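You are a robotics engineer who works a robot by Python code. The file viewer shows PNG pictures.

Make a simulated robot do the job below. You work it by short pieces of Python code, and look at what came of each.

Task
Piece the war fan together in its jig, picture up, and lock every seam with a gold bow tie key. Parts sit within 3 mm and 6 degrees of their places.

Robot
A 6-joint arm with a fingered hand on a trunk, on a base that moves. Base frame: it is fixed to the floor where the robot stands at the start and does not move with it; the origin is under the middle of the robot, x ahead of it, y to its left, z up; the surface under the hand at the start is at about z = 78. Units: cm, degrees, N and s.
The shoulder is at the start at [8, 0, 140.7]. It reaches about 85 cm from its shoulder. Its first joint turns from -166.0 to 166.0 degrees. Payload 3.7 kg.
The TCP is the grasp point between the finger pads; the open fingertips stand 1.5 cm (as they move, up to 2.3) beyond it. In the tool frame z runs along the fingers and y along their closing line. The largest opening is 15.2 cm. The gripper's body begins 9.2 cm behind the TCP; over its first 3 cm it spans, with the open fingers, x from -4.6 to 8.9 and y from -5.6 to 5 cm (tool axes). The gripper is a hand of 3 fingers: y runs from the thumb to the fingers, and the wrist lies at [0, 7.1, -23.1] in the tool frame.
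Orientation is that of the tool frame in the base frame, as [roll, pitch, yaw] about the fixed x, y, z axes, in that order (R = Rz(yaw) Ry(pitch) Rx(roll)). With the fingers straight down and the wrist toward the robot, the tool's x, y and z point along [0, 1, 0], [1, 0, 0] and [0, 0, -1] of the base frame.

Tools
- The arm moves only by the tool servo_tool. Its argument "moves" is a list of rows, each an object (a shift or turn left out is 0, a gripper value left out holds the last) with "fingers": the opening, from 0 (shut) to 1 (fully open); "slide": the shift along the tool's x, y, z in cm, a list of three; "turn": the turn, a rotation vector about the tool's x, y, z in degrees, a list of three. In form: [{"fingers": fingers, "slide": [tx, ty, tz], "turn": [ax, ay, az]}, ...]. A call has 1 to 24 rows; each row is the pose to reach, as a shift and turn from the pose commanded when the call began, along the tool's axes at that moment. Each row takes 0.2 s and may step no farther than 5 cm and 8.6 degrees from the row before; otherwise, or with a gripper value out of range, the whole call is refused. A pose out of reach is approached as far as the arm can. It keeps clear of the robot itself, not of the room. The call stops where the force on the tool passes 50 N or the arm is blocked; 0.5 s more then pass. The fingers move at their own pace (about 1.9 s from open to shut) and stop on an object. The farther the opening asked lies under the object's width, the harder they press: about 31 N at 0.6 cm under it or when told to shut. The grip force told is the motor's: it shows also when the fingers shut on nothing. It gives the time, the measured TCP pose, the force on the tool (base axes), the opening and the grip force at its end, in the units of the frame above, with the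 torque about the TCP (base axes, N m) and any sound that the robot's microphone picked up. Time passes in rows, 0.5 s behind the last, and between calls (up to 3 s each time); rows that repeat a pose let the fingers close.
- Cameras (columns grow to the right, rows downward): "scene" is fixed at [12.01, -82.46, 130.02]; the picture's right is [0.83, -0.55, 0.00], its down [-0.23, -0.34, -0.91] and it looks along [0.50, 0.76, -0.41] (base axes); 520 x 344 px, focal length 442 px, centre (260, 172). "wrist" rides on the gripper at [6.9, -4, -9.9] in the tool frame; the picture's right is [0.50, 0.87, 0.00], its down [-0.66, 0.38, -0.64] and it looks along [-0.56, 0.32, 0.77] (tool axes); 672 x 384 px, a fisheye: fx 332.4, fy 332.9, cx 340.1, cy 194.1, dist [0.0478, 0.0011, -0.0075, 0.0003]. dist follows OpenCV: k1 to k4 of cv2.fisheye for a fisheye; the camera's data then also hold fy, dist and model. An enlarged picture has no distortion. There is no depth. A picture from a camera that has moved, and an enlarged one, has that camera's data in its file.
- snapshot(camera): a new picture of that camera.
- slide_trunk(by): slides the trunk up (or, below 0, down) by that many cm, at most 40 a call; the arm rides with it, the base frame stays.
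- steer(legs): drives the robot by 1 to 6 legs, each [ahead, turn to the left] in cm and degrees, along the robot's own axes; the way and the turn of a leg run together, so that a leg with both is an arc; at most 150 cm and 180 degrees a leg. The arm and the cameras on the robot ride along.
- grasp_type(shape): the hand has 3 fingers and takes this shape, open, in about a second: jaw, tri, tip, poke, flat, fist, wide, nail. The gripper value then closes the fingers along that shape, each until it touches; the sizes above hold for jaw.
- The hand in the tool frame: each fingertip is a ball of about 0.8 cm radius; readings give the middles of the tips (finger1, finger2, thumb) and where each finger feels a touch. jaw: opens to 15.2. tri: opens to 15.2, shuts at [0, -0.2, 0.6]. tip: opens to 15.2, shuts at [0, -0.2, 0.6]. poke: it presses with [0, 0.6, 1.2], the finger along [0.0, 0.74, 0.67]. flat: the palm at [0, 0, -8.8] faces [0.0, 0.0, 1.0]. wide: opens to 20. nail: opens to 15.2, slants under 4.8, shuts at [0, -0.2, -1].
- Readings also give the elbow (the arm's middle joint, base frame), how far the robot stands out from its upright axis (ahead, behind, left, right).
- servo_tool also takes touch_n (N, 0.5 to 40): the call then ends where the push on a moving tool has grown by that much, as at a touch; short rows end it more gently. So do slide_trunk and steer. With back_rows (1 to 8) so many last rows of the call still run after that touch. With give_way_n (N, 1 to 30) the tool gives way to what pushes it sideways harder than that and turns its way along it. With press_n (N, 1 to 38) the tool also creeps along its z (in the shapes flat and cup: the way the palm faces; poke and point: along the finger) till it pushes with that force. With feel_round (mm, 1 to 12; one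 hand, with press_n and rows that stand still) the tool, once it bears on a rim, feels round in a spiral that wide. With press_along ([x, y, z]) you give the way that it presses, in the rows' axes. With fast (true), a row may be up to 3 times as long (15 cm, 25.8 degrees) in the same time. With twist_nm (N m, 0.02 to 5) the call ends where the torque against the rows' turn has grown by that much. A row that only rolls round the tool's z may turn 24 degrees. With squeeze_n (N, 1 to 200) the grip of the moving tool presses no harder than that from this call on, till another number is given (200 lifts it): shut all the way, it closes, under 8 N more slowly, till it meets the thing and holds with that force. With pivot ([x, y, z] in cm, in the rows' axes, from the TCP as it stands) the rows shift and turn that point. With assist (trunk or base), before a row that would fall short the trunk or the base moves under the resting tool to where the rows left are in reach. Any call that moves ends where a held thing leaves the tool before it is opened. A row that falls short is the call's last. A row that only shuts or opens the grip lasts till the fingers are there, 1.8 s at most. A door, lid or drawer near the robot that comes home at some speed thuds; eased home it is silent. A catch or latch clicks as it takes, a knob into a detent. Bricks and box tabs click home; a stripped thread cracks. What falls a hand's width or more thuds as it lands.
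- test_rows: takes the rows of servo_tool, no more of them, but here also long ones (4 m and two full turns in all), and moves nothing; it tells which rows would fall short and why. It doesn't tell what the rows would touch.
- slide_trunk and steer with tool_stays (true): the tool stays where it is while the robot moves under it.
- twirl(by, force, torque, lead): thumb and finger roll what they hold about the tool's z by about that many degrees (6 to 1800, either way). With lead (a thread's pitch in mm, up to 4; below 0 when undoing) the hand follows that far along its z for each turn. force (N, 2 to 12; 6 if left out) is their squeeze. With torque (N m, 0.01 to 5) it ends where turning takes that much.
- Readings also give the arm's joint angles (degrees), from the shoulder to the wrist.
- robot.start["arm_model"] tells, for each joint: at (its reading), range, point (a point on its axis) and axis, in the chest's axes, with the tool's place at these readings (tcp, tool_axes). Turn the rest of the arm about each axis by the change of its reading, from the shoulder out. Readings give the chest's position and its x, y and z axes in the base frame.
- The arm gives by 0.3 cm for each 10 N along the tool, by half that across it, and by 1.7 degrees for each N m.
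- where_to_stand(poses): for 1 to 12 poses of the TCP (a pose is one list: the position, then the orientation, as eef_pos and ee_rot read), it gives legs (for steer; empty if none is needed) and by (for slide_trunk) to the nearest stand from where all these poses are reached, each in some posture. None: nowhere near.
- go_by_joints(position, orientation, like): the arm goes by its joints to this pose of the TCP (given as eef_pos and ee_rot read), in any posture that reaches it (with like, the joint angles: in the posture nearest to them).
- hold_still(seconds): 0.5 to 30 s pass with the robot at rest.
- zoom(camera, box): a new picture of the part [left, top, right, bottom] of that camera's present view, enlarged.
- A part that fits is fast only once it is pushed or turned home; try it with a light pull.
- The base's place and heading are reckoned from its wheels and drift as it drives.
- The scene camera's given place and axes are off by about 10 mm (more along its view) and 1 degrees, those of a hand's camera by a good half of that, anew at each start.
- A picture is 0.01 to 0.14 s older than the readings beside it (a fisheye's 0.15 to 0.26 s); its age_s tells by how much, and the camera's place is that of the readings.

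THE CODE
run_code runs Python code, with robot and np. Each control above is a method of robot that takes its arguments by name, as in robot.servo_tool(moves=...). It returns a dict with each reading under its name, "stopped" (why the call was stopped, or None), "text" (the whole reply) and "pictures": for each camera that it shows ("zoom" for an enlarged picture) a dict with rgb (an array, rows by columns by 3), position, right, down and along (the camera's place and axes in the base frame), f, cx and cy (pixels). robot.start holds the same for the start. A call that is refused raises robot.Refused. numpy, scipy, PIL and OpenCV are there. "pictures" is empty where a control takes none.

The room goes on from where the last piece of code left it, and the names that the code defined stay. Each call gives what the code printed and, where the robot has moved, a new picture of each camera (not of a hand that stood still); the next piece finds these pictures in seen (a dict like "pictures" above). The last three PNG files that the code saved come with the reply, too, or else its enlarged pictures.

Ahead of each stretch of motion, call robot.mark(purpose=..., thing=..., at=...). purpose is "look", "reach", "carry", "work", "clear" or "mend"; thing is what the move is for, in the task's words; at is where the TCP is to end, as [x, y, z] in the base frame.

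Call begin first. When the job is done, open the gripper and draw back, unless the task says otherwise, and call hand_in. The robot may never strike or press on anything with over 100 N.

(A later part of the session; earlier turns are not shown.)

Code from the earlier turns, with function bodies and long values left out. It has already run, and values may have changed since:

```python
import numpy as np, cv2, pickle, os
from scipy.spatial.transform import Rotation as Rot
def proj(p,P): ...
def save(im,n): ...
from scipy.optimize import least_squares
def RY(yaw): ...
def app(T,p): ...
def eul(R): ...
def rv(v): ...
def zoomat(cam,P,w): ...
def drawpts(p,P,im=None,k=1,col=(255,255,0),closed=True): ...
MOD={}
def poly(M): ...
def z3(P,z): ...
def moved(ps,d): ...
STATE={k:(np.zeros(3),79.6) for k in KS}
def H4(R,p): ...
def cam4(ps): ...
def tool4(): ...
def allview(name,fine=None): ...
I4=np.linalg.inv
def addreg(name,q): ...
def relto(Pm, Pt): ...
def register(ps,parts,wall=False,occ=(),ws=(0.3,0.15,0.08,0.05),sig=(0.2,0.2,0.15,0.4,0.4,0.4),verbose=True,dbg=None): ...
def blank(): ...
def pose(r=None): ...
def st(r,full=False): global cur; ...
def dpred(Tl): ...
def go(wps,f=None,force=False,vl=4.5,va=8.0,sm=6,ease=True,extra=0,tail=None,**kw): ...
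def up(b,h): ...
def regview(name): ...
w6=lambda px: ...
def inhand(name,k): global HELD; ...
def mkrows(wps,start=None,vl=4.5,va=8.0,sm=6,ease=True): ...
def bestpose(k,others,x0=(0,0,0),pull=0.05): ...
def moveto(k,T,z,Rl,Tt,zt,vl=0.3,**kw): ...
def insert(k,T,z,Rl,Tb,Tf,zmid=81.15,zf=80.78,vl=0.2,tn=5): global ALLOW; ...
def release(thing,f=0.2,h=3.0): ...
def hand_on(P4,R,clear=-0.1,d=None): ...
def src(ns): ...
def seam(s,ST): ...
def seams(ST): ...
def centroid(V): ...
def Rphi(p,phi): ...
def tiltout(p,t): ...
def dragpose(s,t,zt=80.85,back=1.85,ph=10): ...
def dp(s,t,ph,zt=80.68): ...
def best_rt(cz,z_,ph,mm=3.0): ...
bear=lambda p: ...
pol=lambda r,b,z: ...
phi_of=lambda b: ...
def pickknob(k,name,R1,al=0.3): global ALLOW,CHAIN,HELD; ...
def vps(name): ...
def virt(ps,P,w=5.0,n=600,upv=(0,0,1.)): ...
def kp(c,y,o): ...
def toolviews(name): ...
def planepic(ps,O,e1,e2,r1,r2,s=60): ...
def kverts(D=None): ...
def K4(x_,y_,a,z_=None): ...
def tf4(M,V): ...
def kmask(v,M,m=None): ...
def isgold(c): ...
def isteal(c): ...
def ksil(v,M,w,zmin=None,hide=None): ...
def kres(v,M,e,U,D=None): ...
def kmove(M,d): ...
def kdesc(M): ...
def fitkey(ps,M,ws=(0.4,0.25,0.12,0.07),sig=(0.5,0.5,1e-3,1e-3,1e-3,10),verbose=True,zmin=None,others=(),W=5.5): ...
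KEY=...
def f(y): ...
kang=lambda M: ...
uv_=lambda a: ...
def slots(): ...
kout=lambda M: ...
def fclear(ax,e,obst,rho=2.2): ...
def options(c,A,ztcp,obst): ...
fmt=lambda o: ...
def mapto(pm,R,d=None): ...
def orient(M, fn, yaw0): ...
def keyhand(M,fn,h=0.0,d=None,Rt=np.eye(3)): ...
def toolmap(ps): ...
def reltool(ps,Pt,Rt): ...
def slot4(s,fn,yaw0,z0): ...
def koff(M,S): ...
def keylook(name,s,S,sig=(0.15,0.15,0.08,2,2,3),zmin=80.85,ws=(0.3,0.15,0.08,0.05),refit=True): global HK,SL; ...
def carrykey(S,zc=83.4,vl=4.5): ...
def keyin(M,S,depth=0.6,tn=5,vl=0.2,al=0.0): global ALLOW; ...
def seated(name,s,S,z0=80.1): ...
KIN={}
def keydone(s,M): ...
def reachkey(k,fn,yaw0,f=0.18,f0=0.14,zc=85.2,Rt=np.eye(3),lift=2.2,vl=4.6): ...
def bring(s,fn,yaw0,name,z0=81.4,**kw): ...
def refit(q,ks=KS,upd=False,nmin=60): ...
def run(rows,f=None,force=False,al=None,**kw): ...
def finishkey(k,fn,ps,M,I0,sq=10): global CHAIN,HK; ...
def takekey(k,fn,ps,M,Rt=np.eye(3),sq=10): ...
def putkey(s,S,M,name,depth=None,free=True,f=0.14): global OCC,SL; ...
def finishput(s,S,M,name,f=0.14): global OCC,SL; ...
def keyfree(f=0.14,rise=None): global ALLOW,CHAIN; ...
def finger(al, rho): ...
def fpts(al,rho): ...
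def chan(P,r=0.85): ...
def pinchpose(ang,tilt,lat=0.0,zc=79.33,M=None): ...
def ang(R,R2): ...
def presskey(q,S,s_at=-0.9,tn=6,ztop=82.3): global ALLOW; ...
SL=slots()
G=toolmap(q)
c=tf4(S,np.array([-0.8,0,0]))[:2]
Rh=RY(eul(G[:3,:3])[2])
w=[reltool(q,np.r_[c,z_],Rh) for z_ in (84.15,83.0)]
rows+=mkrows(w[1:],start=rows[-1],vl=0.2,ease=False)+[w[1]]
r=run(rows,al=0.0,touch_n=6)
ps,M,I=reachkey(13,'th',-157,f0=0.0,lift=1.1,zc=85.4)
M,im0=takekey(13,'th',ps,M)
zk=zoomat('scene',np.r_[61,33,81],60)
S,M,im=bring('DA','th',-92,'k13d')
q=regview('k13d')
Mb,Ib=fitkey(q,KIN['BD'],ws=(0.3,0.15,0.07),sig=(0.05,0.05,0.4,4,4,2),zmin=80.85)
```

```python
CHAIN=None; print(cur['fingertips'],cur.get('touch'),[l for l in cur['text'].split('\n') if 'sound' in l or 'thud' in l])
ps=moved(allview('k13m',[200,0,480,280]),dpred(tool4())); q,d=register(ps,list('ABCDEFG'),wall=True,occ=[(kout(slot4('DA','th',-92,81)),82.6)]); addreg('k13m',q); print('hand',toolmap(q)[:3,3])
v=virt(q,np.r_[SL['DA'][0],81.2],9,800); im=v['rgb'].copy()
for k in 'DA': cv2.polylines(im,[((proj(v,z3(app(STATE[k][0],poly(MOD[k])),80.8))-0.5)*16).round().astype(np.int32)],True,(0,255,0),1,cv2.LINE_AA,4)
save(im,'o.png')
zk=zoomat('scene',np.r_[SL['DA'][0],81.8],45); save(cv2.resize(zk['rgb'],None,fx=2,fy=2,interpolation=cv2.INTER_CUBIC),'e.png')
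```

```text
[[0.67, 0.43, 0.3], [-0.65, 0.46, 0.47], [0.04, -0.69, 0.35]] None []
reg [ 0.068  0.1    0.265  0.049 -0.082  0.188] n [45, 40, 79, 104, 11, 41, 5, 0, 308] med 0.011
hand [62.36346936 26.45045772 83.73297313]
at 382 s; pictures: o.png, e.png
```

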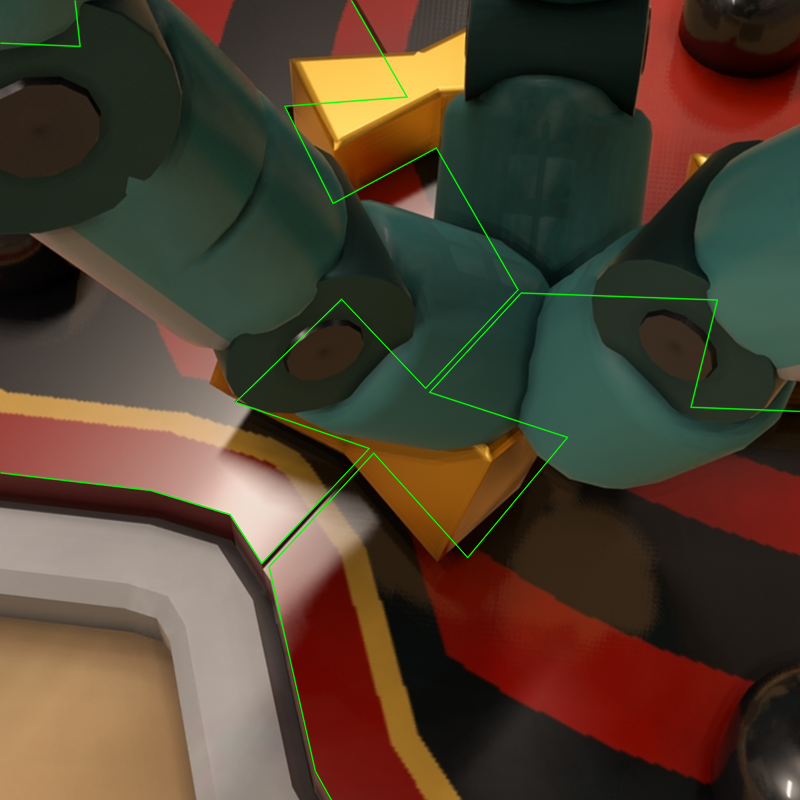

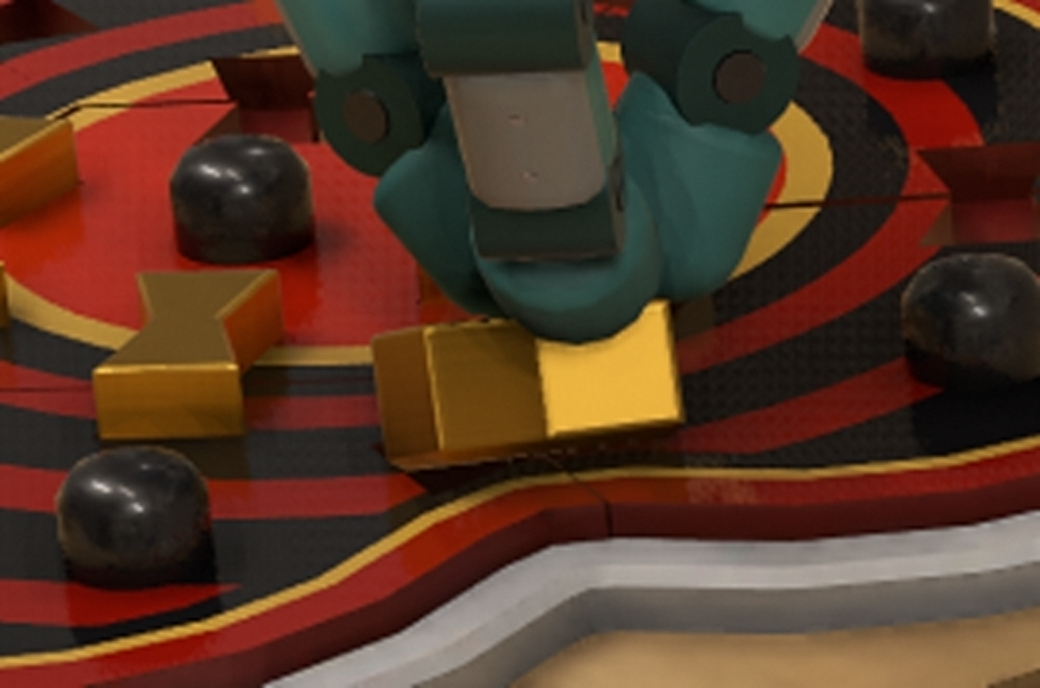

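```python
a=pose(); robot.mark(purpose='mend',thing='gold bow tie key',at=(a[0]+[0,0,1.2]).round(1).tolist())
rows=[up(a,0.5),up(a,1.0),up(a,1.3),up(a,1.3),up(a,1.3)]; run(rows,[0,0,0.18,0.18,0.18],al=0.0); print(cur['fingertips'],cur.get('touch'))
S=slot4('DA','th',-92,81.4)
ps=moved(allview('k13n',[200,0,480,280]),dpred(tool4())); q,d=register(ps,list('ABCDEFG'),wall=True,occ=[(kout(S),82.6)]); addreg('k13n',q); print('hand',toolmap(q)[:3,3]); OCC=[(kout(S),82.6)]; refit(q)
v=virt(q,np.r_[SL['DA'][0],81.2],7,770); im=v['rgb'].copy()
for k in 'DA': cv2.polylines(im,[((proj(v,z3(app(STATE[k][0],poly(MOD[k])),80.8))-0.5)*16).round().astype(np.int32)],True,(0,255,0),1,cv2.LINE_AA,4)
save(im,'o.png')
zk=zoomat('scene',np.r_[SL['DA'][0],81.8],45); save(cv2.resize(zk['rgb'],None,fx=2,fy=2,interpolation=cv2.INTER_CUBIC),'e.png')
```

```text
rows 5 margin 29.6 Dmax 53.9 elbow z 105 jump 1 q_end [ -34.   34.    0.   70.  -24.  -71. -142.]
t 383.4 pos [62.41 26.21 84.73] rot [-179.1   -0.2  -92.7] F [0.15, 0.08, 0.41] w 2.75 gf 0.0 cz 131.38 
  err [ 0.04 -0.11 -0.16] [-0.1  0.   0. ] | chain [-33.6, 33.7, 0.0, 69.9, -24.4, -70.5, -142.4]
[[1.9, 1.04, 0.61], [-1.78, 1.14, 0.64], [-0.01, -2.18, 0.6]] None
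reg [ 0.11  -0.036 -0.021 -0.117  0.247  0.071] n [46, 63, 38, 119, 9, 34, 29, 0, 277] med 0.012
hand [62.40386206 26.19831243 84.64051651]
A [-0.   -0.01 -0.01] 67 | B [-0.    0.02 -0.17] 93 | C [ 0.05  0.02 -0.13] 78 | D [0.   0.   0.26] 183 | E [0.06 0.03 0.15] 39 | F [ 0.01 -0.02 -0.18] 64 | G [ 0.   -0.01  0.23] 43 |
at 383 s; pictures: scene, wrist, o.png, e.png
```

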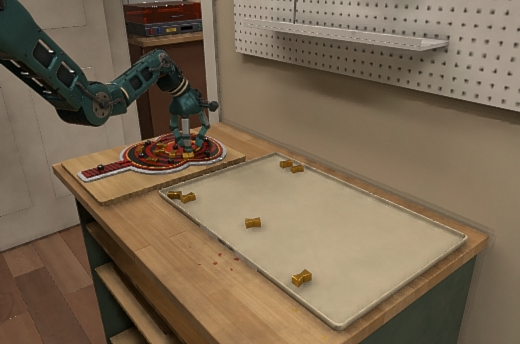

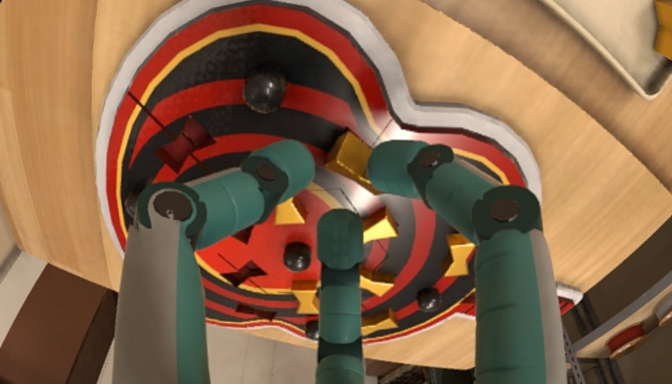

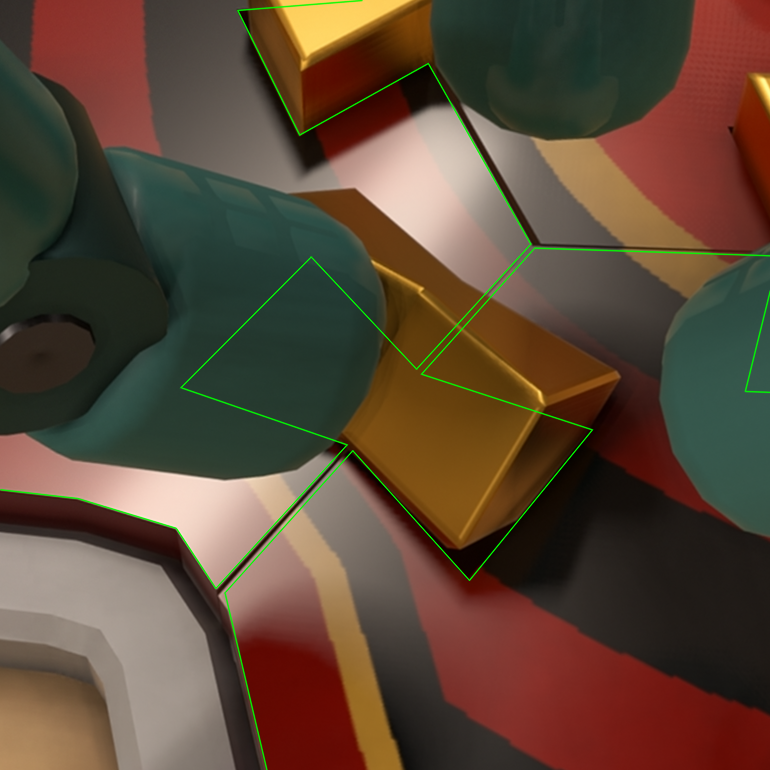

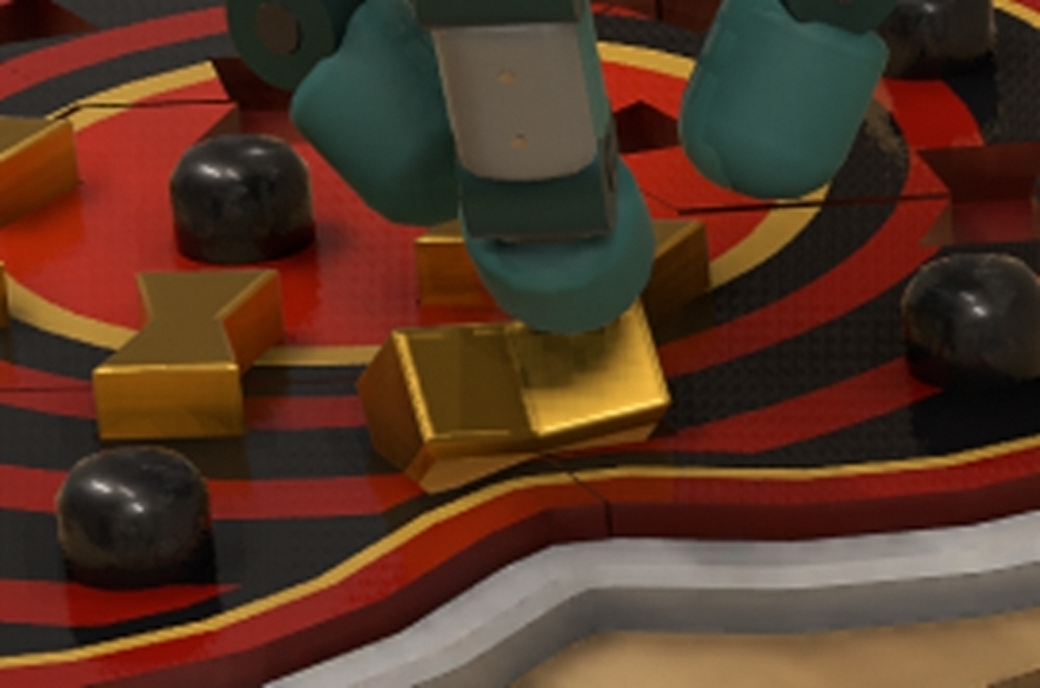

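```python
V=kverts(); obs=[(8,(545,405)),(9,(620,376)),(2,(462,547)),(7,(422,290)),(10,(462,282)),(11,(356,189)),(1,(343,437))]
def f(y): return np.concatenate([proj(v,rv(y[3:])@V[i]+y[:3])-uv for i,uv in obs])
s_=least_squares(f,np.r_[SL['DA'][0],81,-35,0,-2]); y=s_.x; print(y.round(2),np.abs(s_.fun).max())
M=H4(rv(y[3:]),y[:3]); M,I=fitkey(q,M,ws=(0.15,0.07),sig=(0.2,0.2,0.2,4,4,3),zmin=80.85)
S0_=H4(S[:3,:3],np.r_[S[:2,3],80.8]); D=I4(S0_)@M; print(np.degrees(Rot.from_matrix(D[:3,:3]).as_rotvec()).round(1)); print(tf4(D,V).round(2))
im=drawpts(zk,tf4(M,V[:6]),k=2); im=drawpts(zk,tf4(M,V[6:]),im=im,k=2,col=(0,255,255)); save(im,'e.png'); save(I['im'],'o.png')
```

```text
[ 61.08  25.89  80.65 -40.43   4.83  -3.31] 3.453615481162444
key [61.09 25.86 80.7 ] ang -4.8 lean [ 5.7 36.7] d [ 0.02 -0.03  0.05  0.33  0.12 -0.15] n 50 med 0.004
[-40.2   4.3  -1.5]
[[-1.66 -0.81  0.58]
 [-0.07 -0.53  0.18]
 [ 1.53 -0.97  0.39]
 [ 1.53  0.41 -0.78]
 [-0.07  0.13 -0.38]
 [-1.67  0.57 -0.59]
 [-1.54  0.18  1.75]
 [ 0.05  0.46  1.36]
 [ 1.65  0.02  1.56]
 [ 1.65  1.4   0.39]
 [ 0.05  1.12  0.79]
 [-1.55  1.56  0.59]]
at 383 s; pictures: e.png, o.png
```

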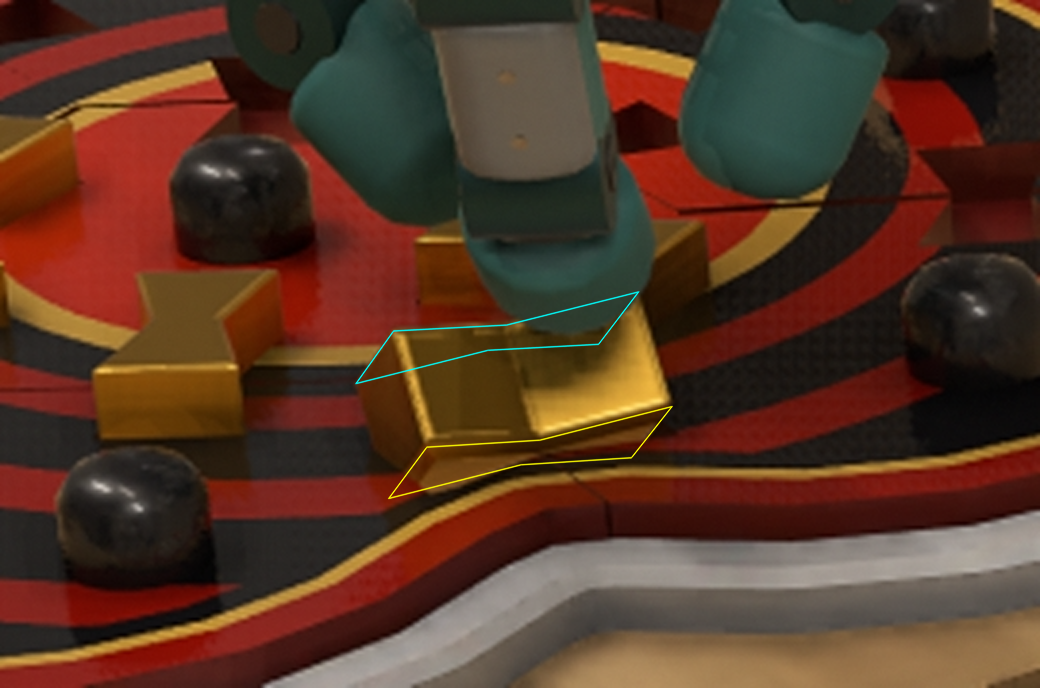

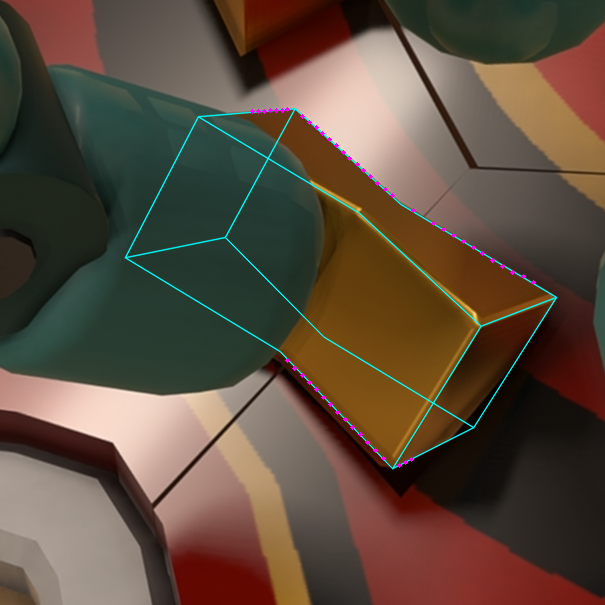

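```python
Rh=RY(-92.5); F2=np.array([-1.88,1.09,0.62])
at=lambda s,y_,z_:reltool(q,tf4(S0_,np.array([s,y_,z_]))-Rh@F2,Rh)
w=[at(0.0,2.2,2.4),at(0.0,2.15,1.02)]; w2=[at(0,1.85,1.02),at(0,1.5,1.27),at(0,1.25,1.42),at(0,1.05,1.45)]
print([b_[0].round(2) for b_ in w+w2])
rows=mkrows(w,vl=0.5,sm=2); rows+=mkrows(w2,start=rows[-1],vl=0.17,sm=0,ease=False); rows+=[rows[-1]]*2
robot.mark(purpose='mend',thing='gold bow tie key',at=w2[-1][0].round(1).tolist())
ALLOW=True; r=run(rows,al=0.0,touch_n=3); ALLOW=False; print(r['fingertips'],r.get('touch'))
def showslot(name,s,S,w=7):
    global OCC
    ps=moved(allview(name,[200,0,480,280]),dpred(tool4())); q,d=register(ps,list('ABCDEFG'),wall=True,occ=[(kout(S),82.6)]); addreg(name,q); OCC=[(kout(S),82.6)]; refit(q)
    v=virt(q,np.r_[SL[s][0],81.2],w,770); im=v['rgb'].copy()
    for k in s: cv2.polylines(im,[((proj(v,z3(app(STATE[k][0],poly(MOD[k])),80.8))-0.5)*16).round().astype(np.int32)],True,(0,255,0),1,cv2.LINE_AA,4)
    save(im,'o.png'); zk=zoomat('scene',np.r_[SL[s][0],81.8],45); save(cv2.resize(zk['rgb'],None,fx=2,fy=2,interpolation=cv2.INTER_CUBIC),'e.png'); return q,v
q,v=showslot('k13o','DA',S); print(tf4(I4(S0_)@toolmap(q),F2))
```

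```text
[array([62.25, 26.34, 83.91]), array([62.25, 26.29, 82.53]), array([62.24, 25.99, 82.53]), array([62.23, 25.64, 82.78]), array([62.22, 25.39, 82.93]), array([62.21, 25.19, 82.96])]
rows 16 margin 28.7 Dmax 54.7 elbow z 104 jump 1 q_end [ -32.   32.    0.   69.  -23.  -68. -143.]
t 386.8 pos [62.19 25.19 82.98] rot [-1.795e+02  1.000e-01 -9.270e+01] F [-0.16, -0.09, 0.04] w 2.82 gf 0.1 cz 131.38 
  err [-0.03  0.    0.01] [-0.  -0.2 -0.1] | chain [-0.03  0.    0.01] [-0.  -0.2 -0.1] [-32.5, 32.1, 0.0, 69.1, -23.7, -68.1, -142.4]
[[1.9, 1.04, 0.61], [-1.91, 1.11, 0.53], [-0.01, -2.18, 0.6]] None
reg [ 0.024 -0.045 -0.063  0.011  0.103  0.067] n [9, 35, 60, 101, 15, 23, 15, 0, 237] med 0.008
A [0. 0. 0.] 10 | B [-0.    0.03 -0.14] 62 | C [0.   0.02 0.27] 96 | D [0.   0.01 0.52] 170 | E [0.05 0.02 0.  ] 34 | F [-0.   -0.01  0.01] 62 | G [0.02 0.01 0.03] 16 | 
[-0.06823354  1.04579154  1.40948873]
at 387 s; pictures: scene, wrist, o.png, e.png
```

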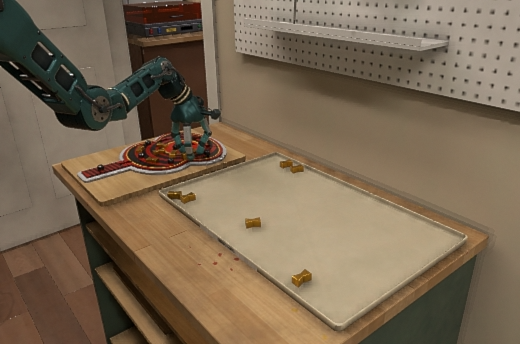

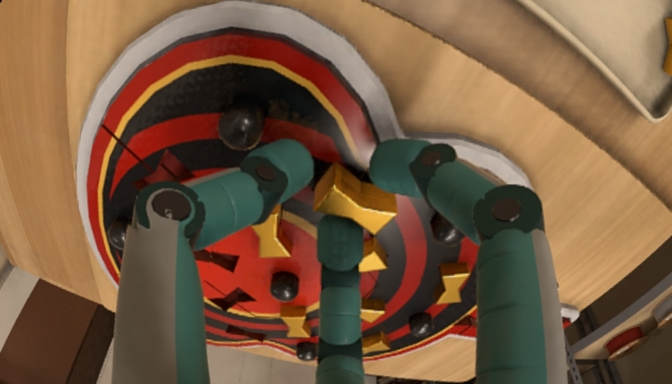

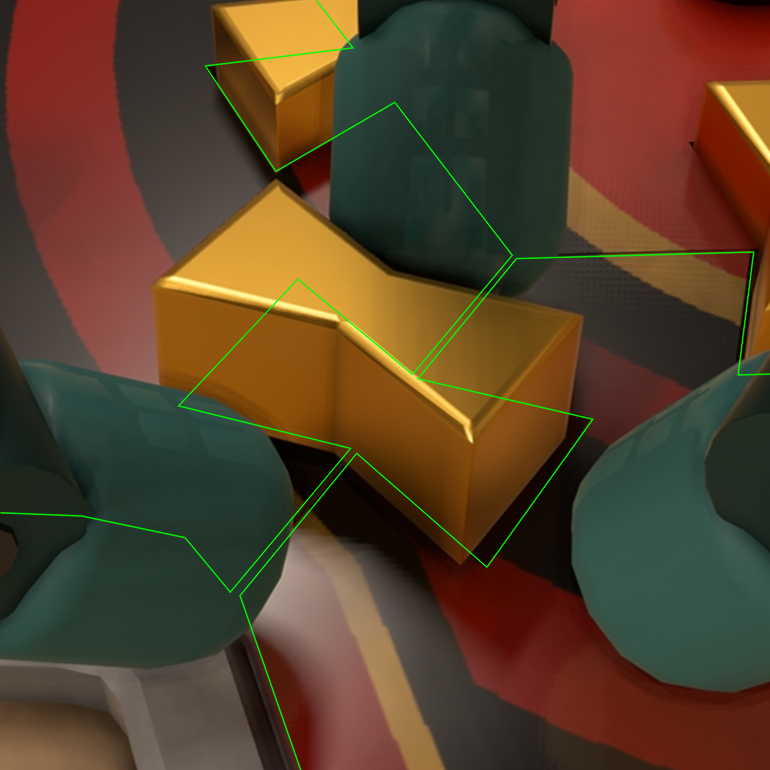

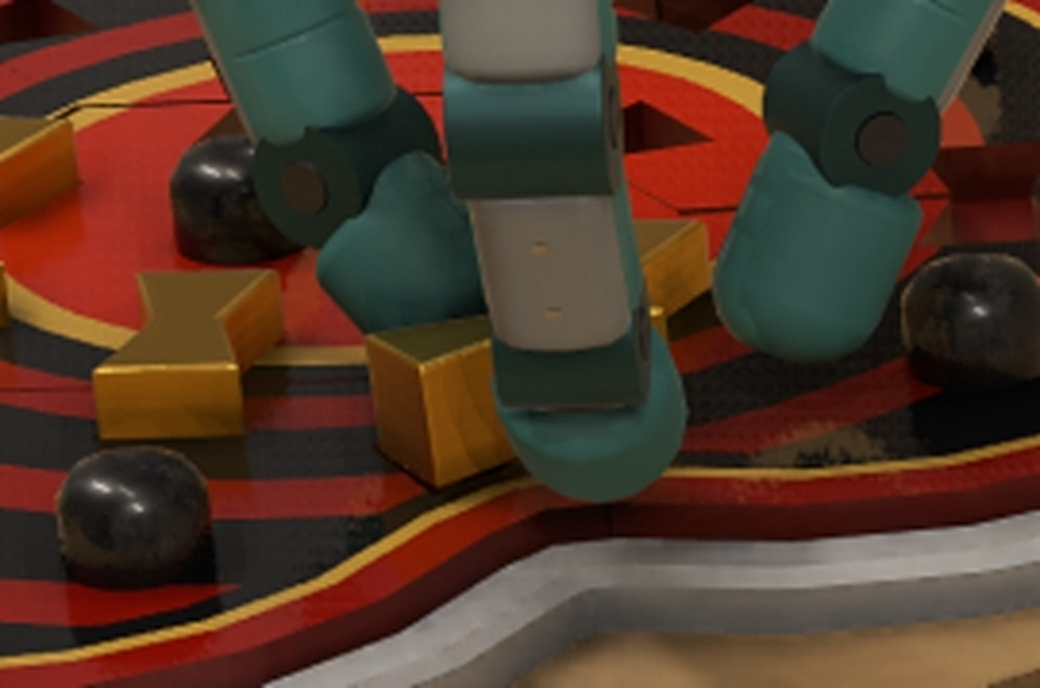

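```python
obs=[(8,(472,440)),(9,(583,318)),(2,(460,565)),(7,(342,326)),(10,(390,273)),(11,(277,180)),(6,(153,287)),(1,(337,453)),(3,(567,438))]
s_=least_squares(f,np.r_[SL['DA'][0],81,0,0,-2]); y=s_.x; print(y.round(2),np.abs(s_.fun).max())
M=H4(rv(y[3:]),y[:3]); M,I=fitkey(q,M,ws=(0.15,0.07),sig=(0.2,0.2,0.15,4,4,3),zmin=80.85)
D=I4(S0_)@M; print(np.degrees(Rot.from_matrix(D[:3,:3]).as_rotvec()).round(1)); print(tf4(D,V).round(2))
zk=zoomat('scene',np.r_[SL['DA'][0],81.8],45); im=drawpts(zk,tf4(M,V[:6]),k=2); im=drawpts(zk,tf4(M,V[6:]),im=im,k=2,col=(0,255,255)); save(im,'e.png'); save(I['im'],'o.png')
```

```text
[61.08 25.83 80.82 -4.91 -1.33 -2.92] 4.9128295541268585
key [61.11 25.79 80.83] ang -2.8 lean [-2.4  6.3] d [ 0.01 -0.01  0.01 -1.34 -1.2   0.01] n 59 med 0.011
[-6.2 -2.7 -1. ]
[[-1.67 -1.15  0.05]
 [-0.05 -0.71  0.08]
 [ 1.54 -1.2   0.2 ]
 [ 1.57  0.6   0.01]
 [-0.04  0.16 -0.02]
 [-1.63  0.65 -0.14]
 [-1.74 -0.99  1.58]
 [-0.12 -0.54  1.61]
 [ 1.47 -1.03  1.73]
 [ 1.5   0.77  1.54]
 [-0.11  0.32  1.51]
 [-1.7   0.81  1.39]]
at 387 s; pictures: e.png, o.png
```

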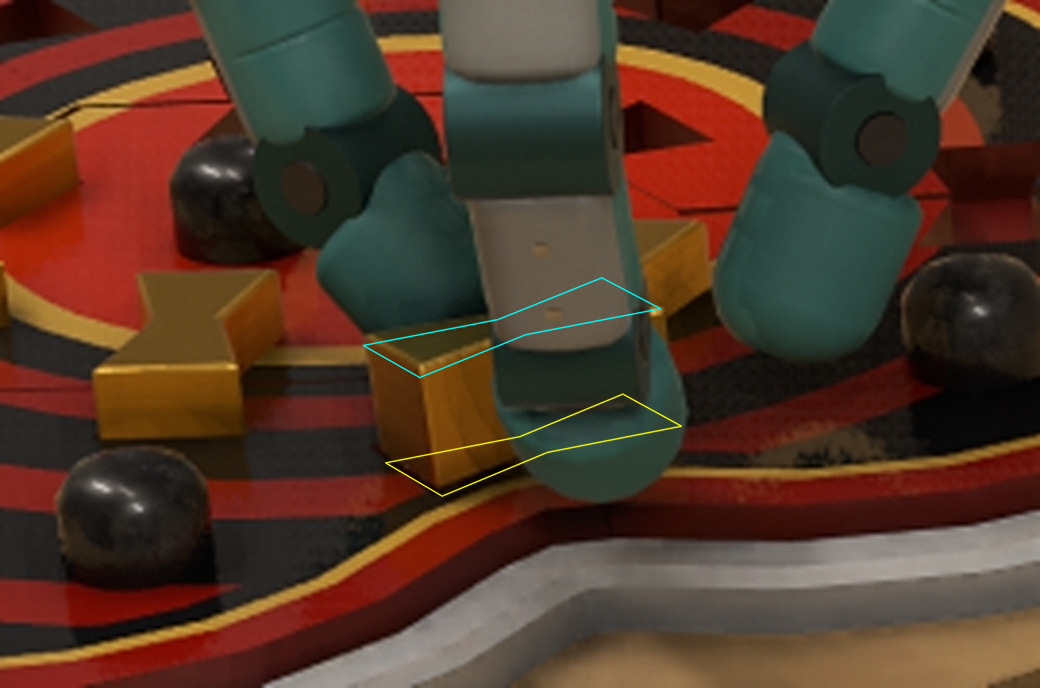

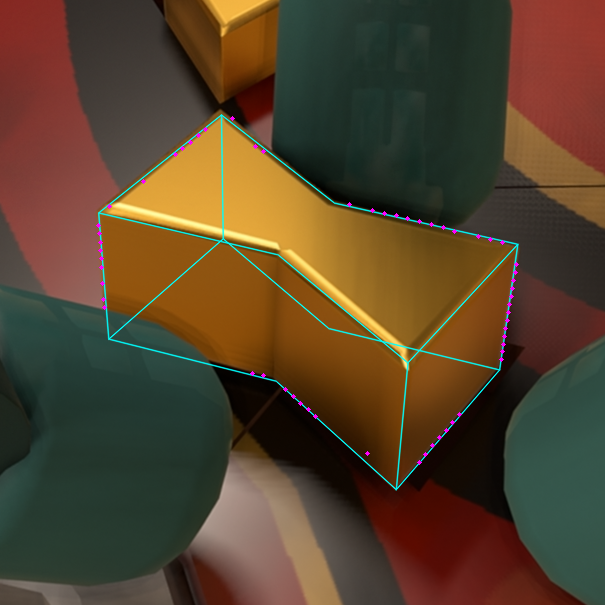

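```python
print(tf4(I4(S0_),toolmap(q)[:3,3]))
b=reltool(q,tf4(S0_,np.array([0.88,-0.24,1.85])),Rh); a=pose(); print(b[0]-a[0])
rows=[(a[0]+(b[0]-a[0])*s,a[1]) for s in (0.25,0.5,0.75,1,1,1,1)]
ALLOW=True; r=run(rows,[0.15,0.12,0.09,0,0,0,0],al=0.0,squeeze_n=10); ALLOW=False; print(r['fingertips'],r.get('touch'))
ps=moved(allview('k13p',[200,0,480,280]),dpred(tool4())); q,d=register(ps,list('ABCDEFG'),wall=True,occ=[(kout(S),82.6)]); addreg('k13p',q)
M,I=fitkey(q,M,ws=(0.3,0.15,0.07),sig=(0.2,0.2,0.1,5,4,3),zmin=80.85); HK=I4(cam4(q))@M; print(koff(M,S),tf4(I4(M),toolmap(q)[:3,3]).round(2))
zk=zoomat('scene',np.r_[SL['DA'][0],81.8],45); im=drawpts(zk,tf4(M,V[:6]),k=2); im=drawpts(zk,tf4(M,V[6:]),im=im,k=2,col=(0,255,255)); save(im,'e.png'); save(np.hstack([I['v']['rgb'],I['im']]),'o.png')
```

```text
[ 0.99830066 -0.84690173  2.031676  ]
[-0.09830159  0.61068095 -0.18345399]
rows 7 margin 29.8 Dmax 54.1 elbow z 104 jump 0 q_end [ -33.   33.    0.   68.  -24.  -68. -141.]
t 388.5 pos [62.12 25.84 82.82] rot [-1.796e+02  1.000e-01 -9.270e+01] F [0.05, 0.16, 0.62] w 1.08 gf 9.6 cz 131.38 
  err [0.03 0.04 0.03] [-0.   0.1  0. ] | chain [0.   0.04 0.04] [-0.  -0.2 -0.1] [-33.2, 32.7, 0.0, 67.7, -24.2, -67.7, -141.4]
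[[1.15, 0.71, 0.61], [-1.0, 0.64, 0.62], [0.01, -1.19, 0.59]] [[0.68, 0.56, 0.56], [-0.5, 0.49, 0.58], [0.01, -0.63, 0.43]]
reg [ 0.043 -0.022  0.028 -0.006  0.047  0.043] n [24, 20, 83, 100, 10, 28, 0, 0, 277] med 0.009
key [61.12 25.85 80.8 ] ang -3.6 lean [-1.2  5.2] d [ 0.04  0.04 -0.03  1.09  1.1  -0.72] n 18 med 0.006
along -0.04 across -0.21 bottom over top -0.17 turn -1.6 lean [-1.4  5.2] [ 1.03 -0.11  1.92]
at 389 s; pictures: scene, wrist, e.png, o.png
```

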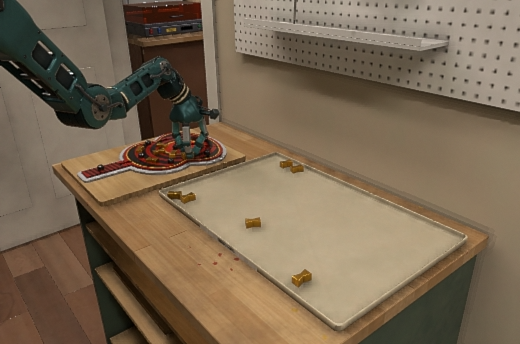

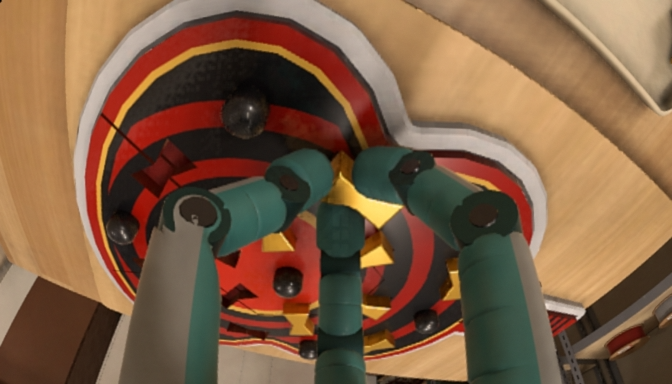

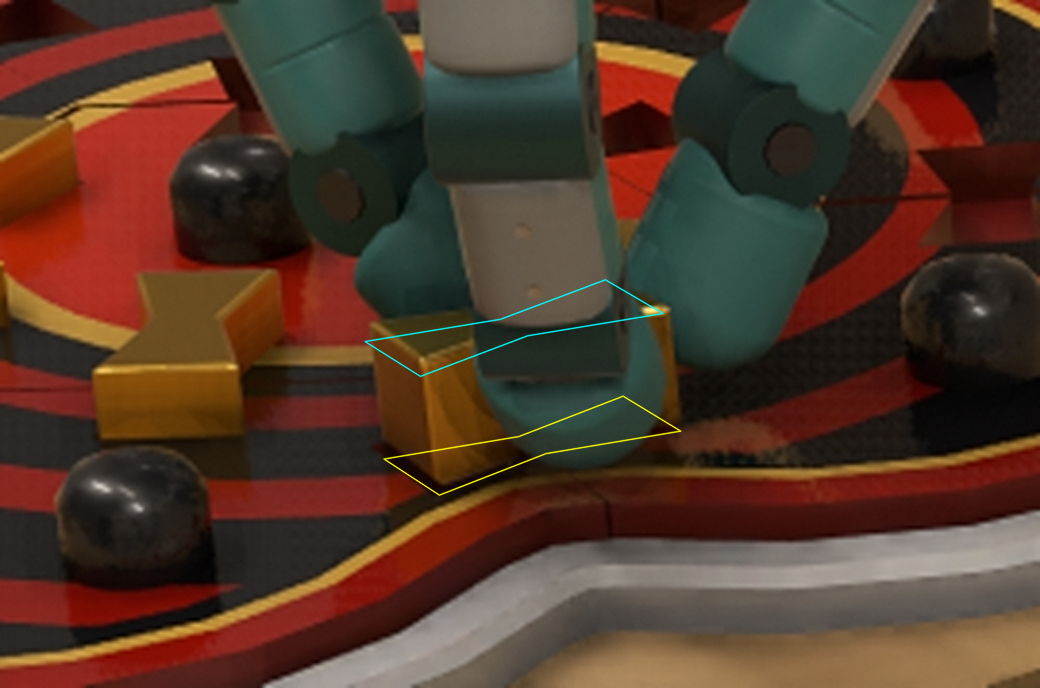

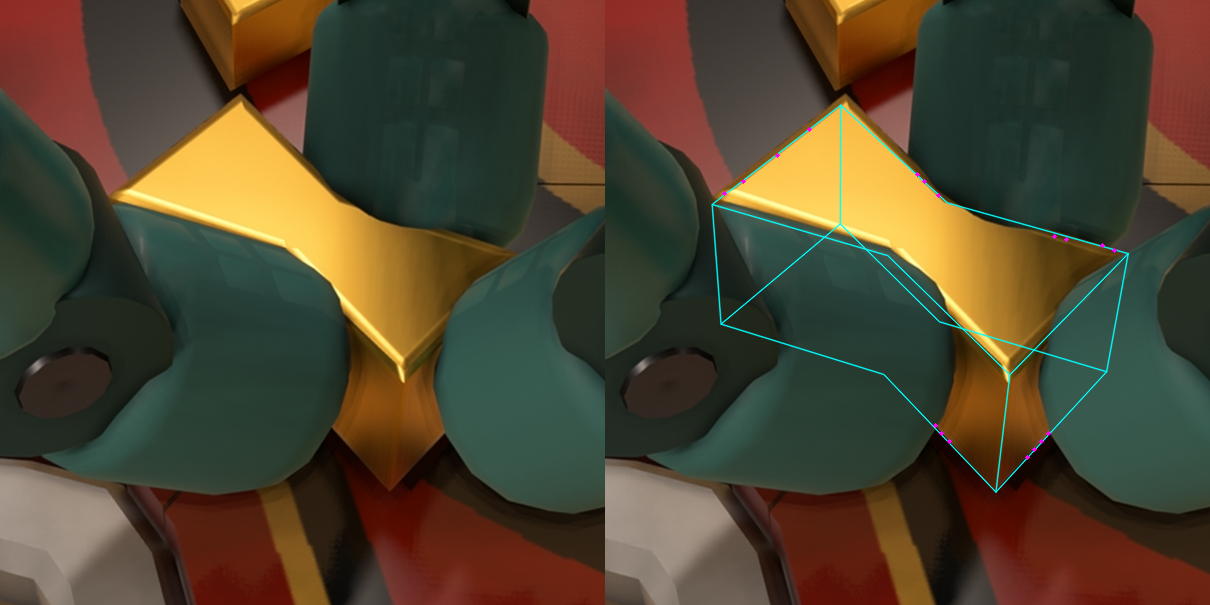

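```python
v=I['v']; ow=[(11,(241,94)),(6,(111,200)),(8,(403,382)),(9,(517,253)),(2,(390,491))]
os_=[(11,(372,322)),(6,(422,362)),(0,(434,485)),(5,(380,443)),(8,(669,309)),(2,(680,422))]
VB=tf4(KIN['BA'],V); print((proj(zk,VB[6:])*2).round(0))
ob=[((97,369),),((240,366),),((278,270),),((138,273),)]
uvb=proj(zk,VB[6:])*2; offs=np.mean([np.array(o[0])-uvb[np.linalg.norm(uvb-o[0],axis=1).argmin()] for o in ob],0); print(offs)
def f(y): return np.concatenate([(proj(v,rv(y[3:6])@V[i]+y[:3])-uv)/2 for i,uv in ow]+[(proj(zk,rv(y[3:6])@V[i]+y[:3])*2+offs+y[6:]-uv)/3 for i,uv in os_]+[y[6:]/3])
s_=least_squares(f,np.r_[SL['DA'][0],81,0,0,-2,0,0]); y=s_.x; print(y.round(2),np.abs(s_.fun).max())
M=H4(rv(y[3:6]),y[:3]); print(koff(M,S),tf4(I4(M),toolmap(q)[:3,3]).round(2)); HK=I4(cam4(q))@M; blank()
```

```text
[[241. 368.]
 [222. 319.]
 [278. 270.]
 [135. 273.]
 [152. 321.]
 [ 94. 371.]]
[ 1.35709847 -0.88030361]
[ 6.111e+01  2.590e+01  8.086e+01 -2.420e+00 -8.000e-02 -4.710e+00
  6.900e-01 -5.290e+00] 3.932917782656091
along -0.05 across -0.16 bottom over top -0.11 turn -2.7 lean [-0.1  2.4] [ 1.   -0.05  1.89]
at 389 s; pictures: o.png
```

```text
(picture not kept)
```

```python
at=lambda z0:relto(M,H4(S[:3,:3],np.r_[S[:2,3],z0])); w=[at(80.9),at(80.44)]
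robot.mark(purpose='work',thing='gold bow tie key',at=w[1][0].round(1).tolist())
ALLOW=True; r=go(w,vl=0.15,va=1.8,sm=0,ease=False,extra=1,touch_n=5,al=0.0); ALLOW=False; print(r['fingertips'],r.get('touch'))
q,M,im=keylook('k13q','DA',S,sig=(0.1,0.1,0.08,2,2,2)); save(im,'o.png')
zk=zoomat('scene',np.r_[SL['DA'][0],81.8],45); im=drawpts(zk,tf4(M,V[6:]),k=2,col=(0,255,255)); save(im,'e.png')
```

```text
rows 7 margin 27.2 Dmax 53.9 elbow z 104 jump 2 q_end [ -32.   31.    0.   69.  -20.  -65. -144.]
t 390.3 pos [62.12 25.96 82.4 ] rot [179.8   2.3 -90.1] F [-0.6, 0.4, 2.1] w 1.09 gf 10.3 cz 131.38 
  err [-0.06 -0.01  0.  ] [-0.2  0.5 -0.1] | chain [-0.06  0.03  0.04] [-0.2  0.3 -0.2] [-31.9, 31.9, 0.0, 68.3, -20.1, -65.5, -144.5]
[[1.15, 0.71, 0.61], [-1.0, 0.64, 0.62], [0.01, -1.19, 0.59]] [[0.87, 0.52, 0.74], [-0.54, 0.48, 0.62], [0.02, -0.73, 0.48]]
few edges 4
key [61.1  26.08 80.42] ang -2.0 lean [0.3 0.1] d [-0.01 -0.01 -0.01 -0.02 -0.16  0.13] n 4 med 0.033
reg [0.04 0.02 0.   0.08 0.03 0.04] along -0.06 across 0.02 bottom over top -0.55 turn 0.0 lean [0.3 0.1] | hand in key [ 1.   -0.04  1.89]
at 390 s; pictures: scene, wrist, o.png, e.png
```

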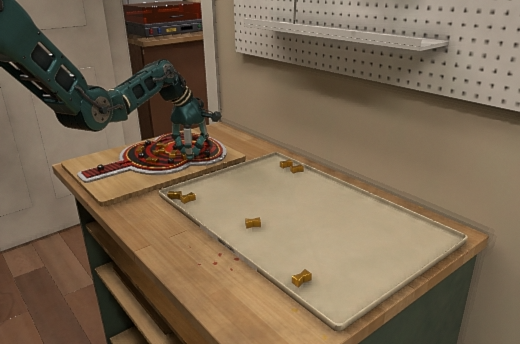

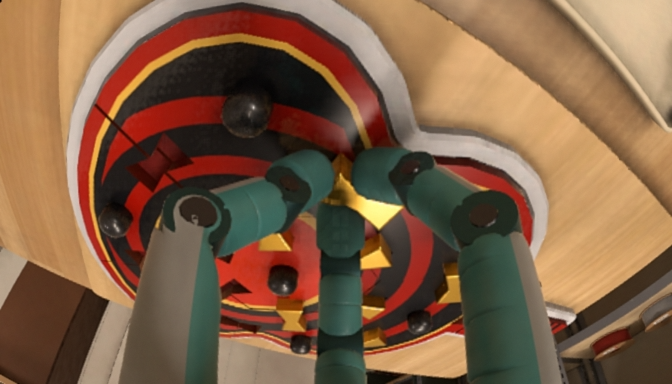

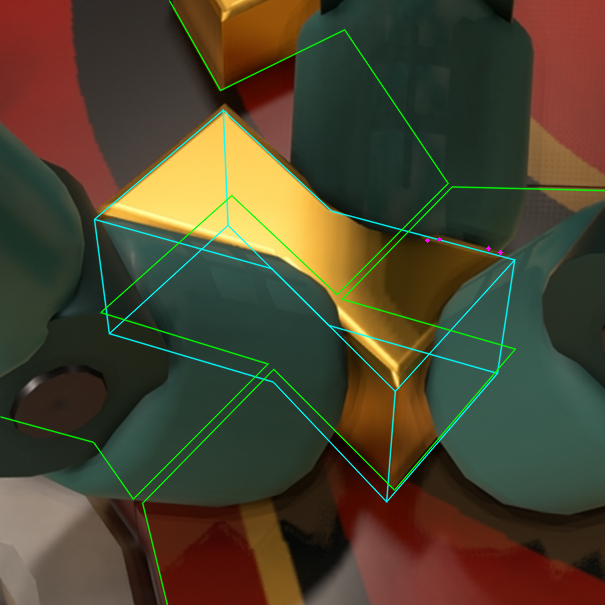

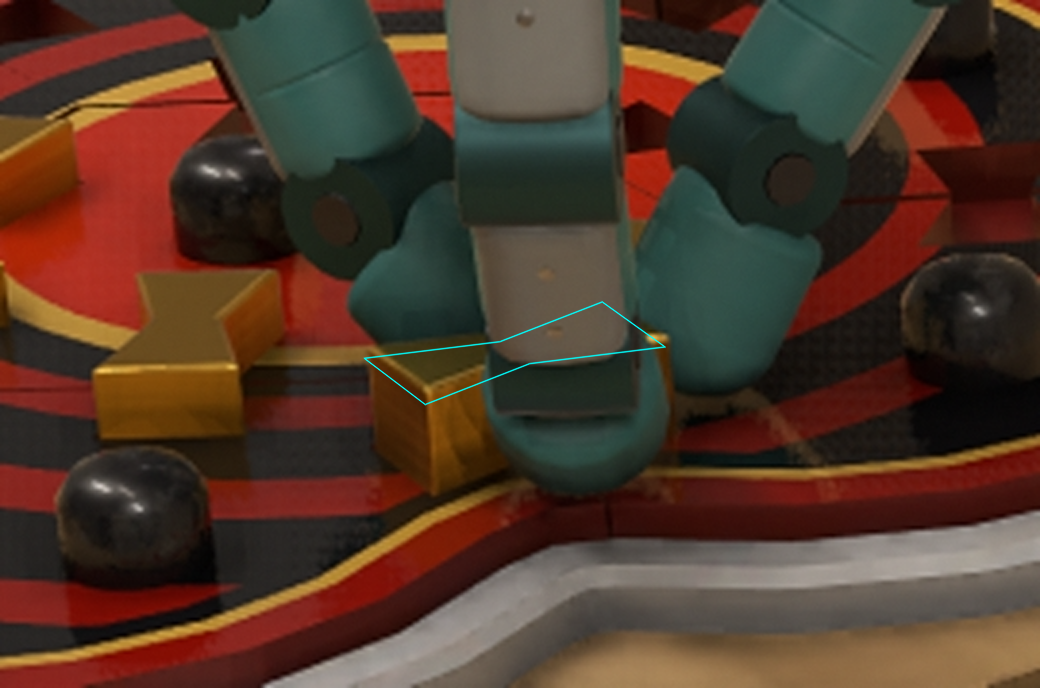

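```python
keyfree(0.15,rise=0.15)
q,M,im2=seated('k13f','DA',S); OCC=[(kout(M),81.7)]; refit(q); save(im2,'o.png')
zk=zoomat('scene',np.r_[SL['DA'][0],81.8],45); im=drawpts(zk,tf4(M,V[6:]),k=2,col=(0,255,255)); save(im,'e.png')
```

```text
t 392.0 pos [62.07 25.92 82.33] rot [179.7   2.3 -90.1] F [-0.7, -0.3, -0.5] w 2.21 gf 0.1 cz 131.37 
rise 0.15 [[1.26, 0.7, 0.46], [-1.05, 0.55, 0.29], [0.05, -1.47, 0.38]] [[0.57, 0.45, 0.61], [-0.47, 0.52, 0.62], None]
key [61.14 26.05 80.12] ang -2.1 lean [0.5 0.1] d [-0.01 -0.01  0.02 -0.06  0.48 -0.1 ] n 6 med 0.005
along -0.02 across -0.01 bottom over top -0.85 turn -0.1 lean [0.5 0.1]
A [-0.03 -0.01 -0.03] 19 | B [-0.01  0.02 -0.34] 47 | C [0.   0.02 0.24] 130 | D [ 0.02 -0.    0.36] 93 | E [ 0.08 -0.    0.46] 43 | F [ 0.   -0.03 -0.11] 31 | G [0. 0. 0.] 7 |
at 392 s; pictures: scene, wrist, o.png, e.png
```

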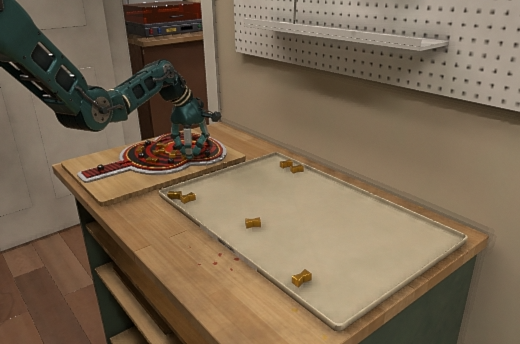

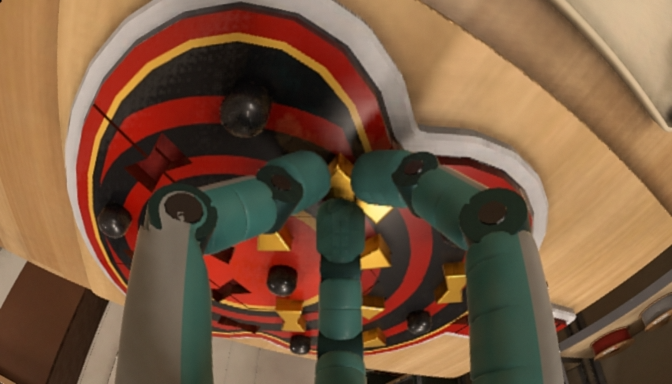

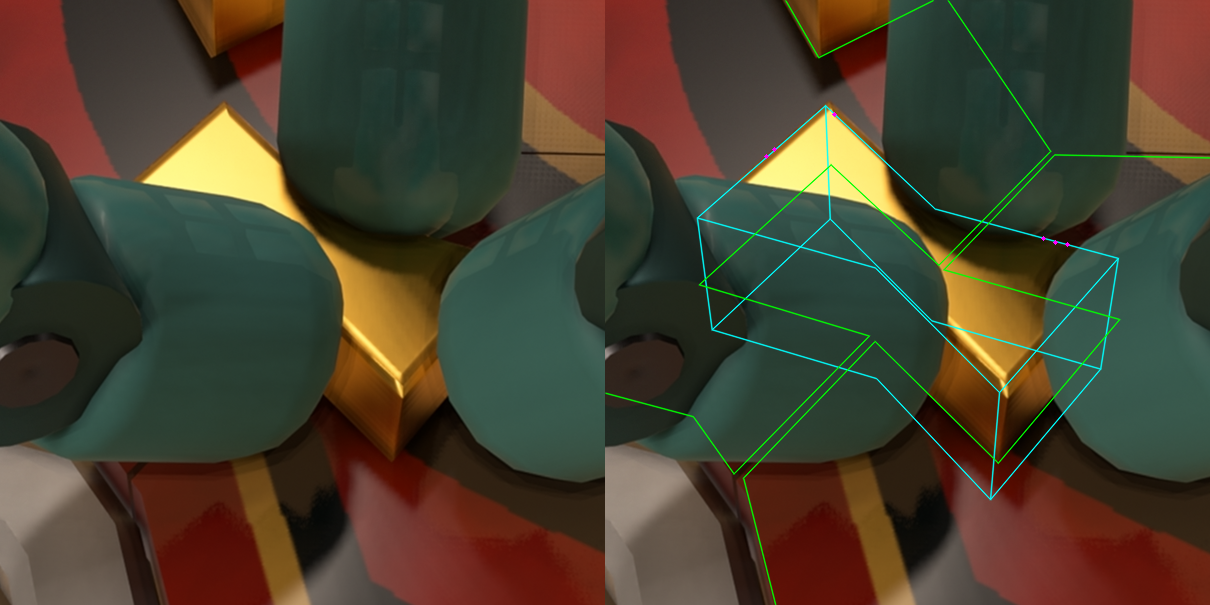

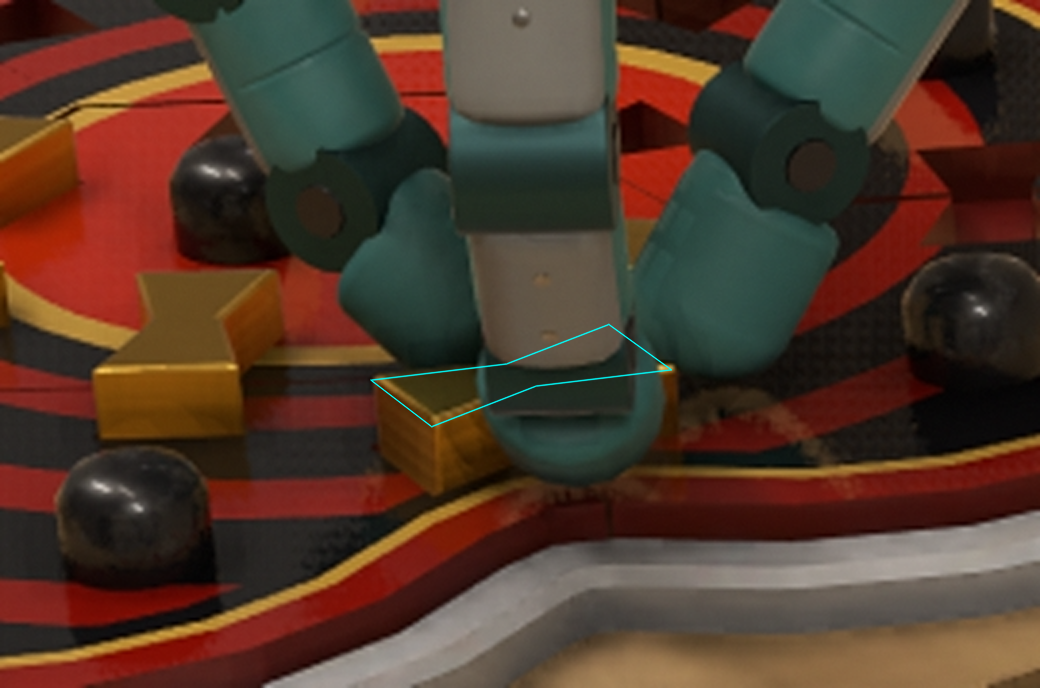

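```python
import inspect
print({k:kdesc(v) for k,v in KEY.items()})
print(kdesc(M), kdesc(S))
```

```text
{1: '[82.49  7.98 78.57] ang -5.7 lean [ 0. -0.]', 2: '[82.78  3.49 78.57] ang -13.6 lean [-0. -0.]', 5: '[51.27  6.64 78.57] ang 3.4 lean [0. 0.]', 6: '[49.28  9.85 78.57] ang -39.3 lean [0. 0.]', 7: '[ 57.48 -12.33  78.57] ang -25.9 lean [0. 0.]', 12: '[ 53.7  -33.15  78.57] ang 3.6 lean [0. 0.]'}
[61.14 26.05 80.12] ang -2.1 lean [0.5 0.1] [61.17 26.06 81.4 ] ang -2.0 lean [0. 0.]
at 392 s; pictures: none, as the robot has not moved
```

```python
keyfree(0.18,rise=0.3)
q,M2,im2=seated('DAg','DA',S); save(im2,'o.png')
```

```text
t 393.2 pos [62.15 25.98 82.7 ] rot [179.9   2.4 -90.1] F [-0.2, 0.6, 0.4] w 2.69 gf 0.1 cz 131.38 
rise 0.30 [[1.89, 1.05, 0.7], [-1.83, 1.09, 0.69], [-0.02, -2.25, 0.63]] None
key [61.19 26.07 80.11] ang -2.0 lean [0. 0.] d [ 0.02  0.01  0.01 -0.02  0.01  0.01] n 25 med 0.002
along 0.02 across 0.01 bottom over top -0.86 turn 0.0 lean [0. 0.]
at 393 s; pictures: scene, wrist, o.png
```

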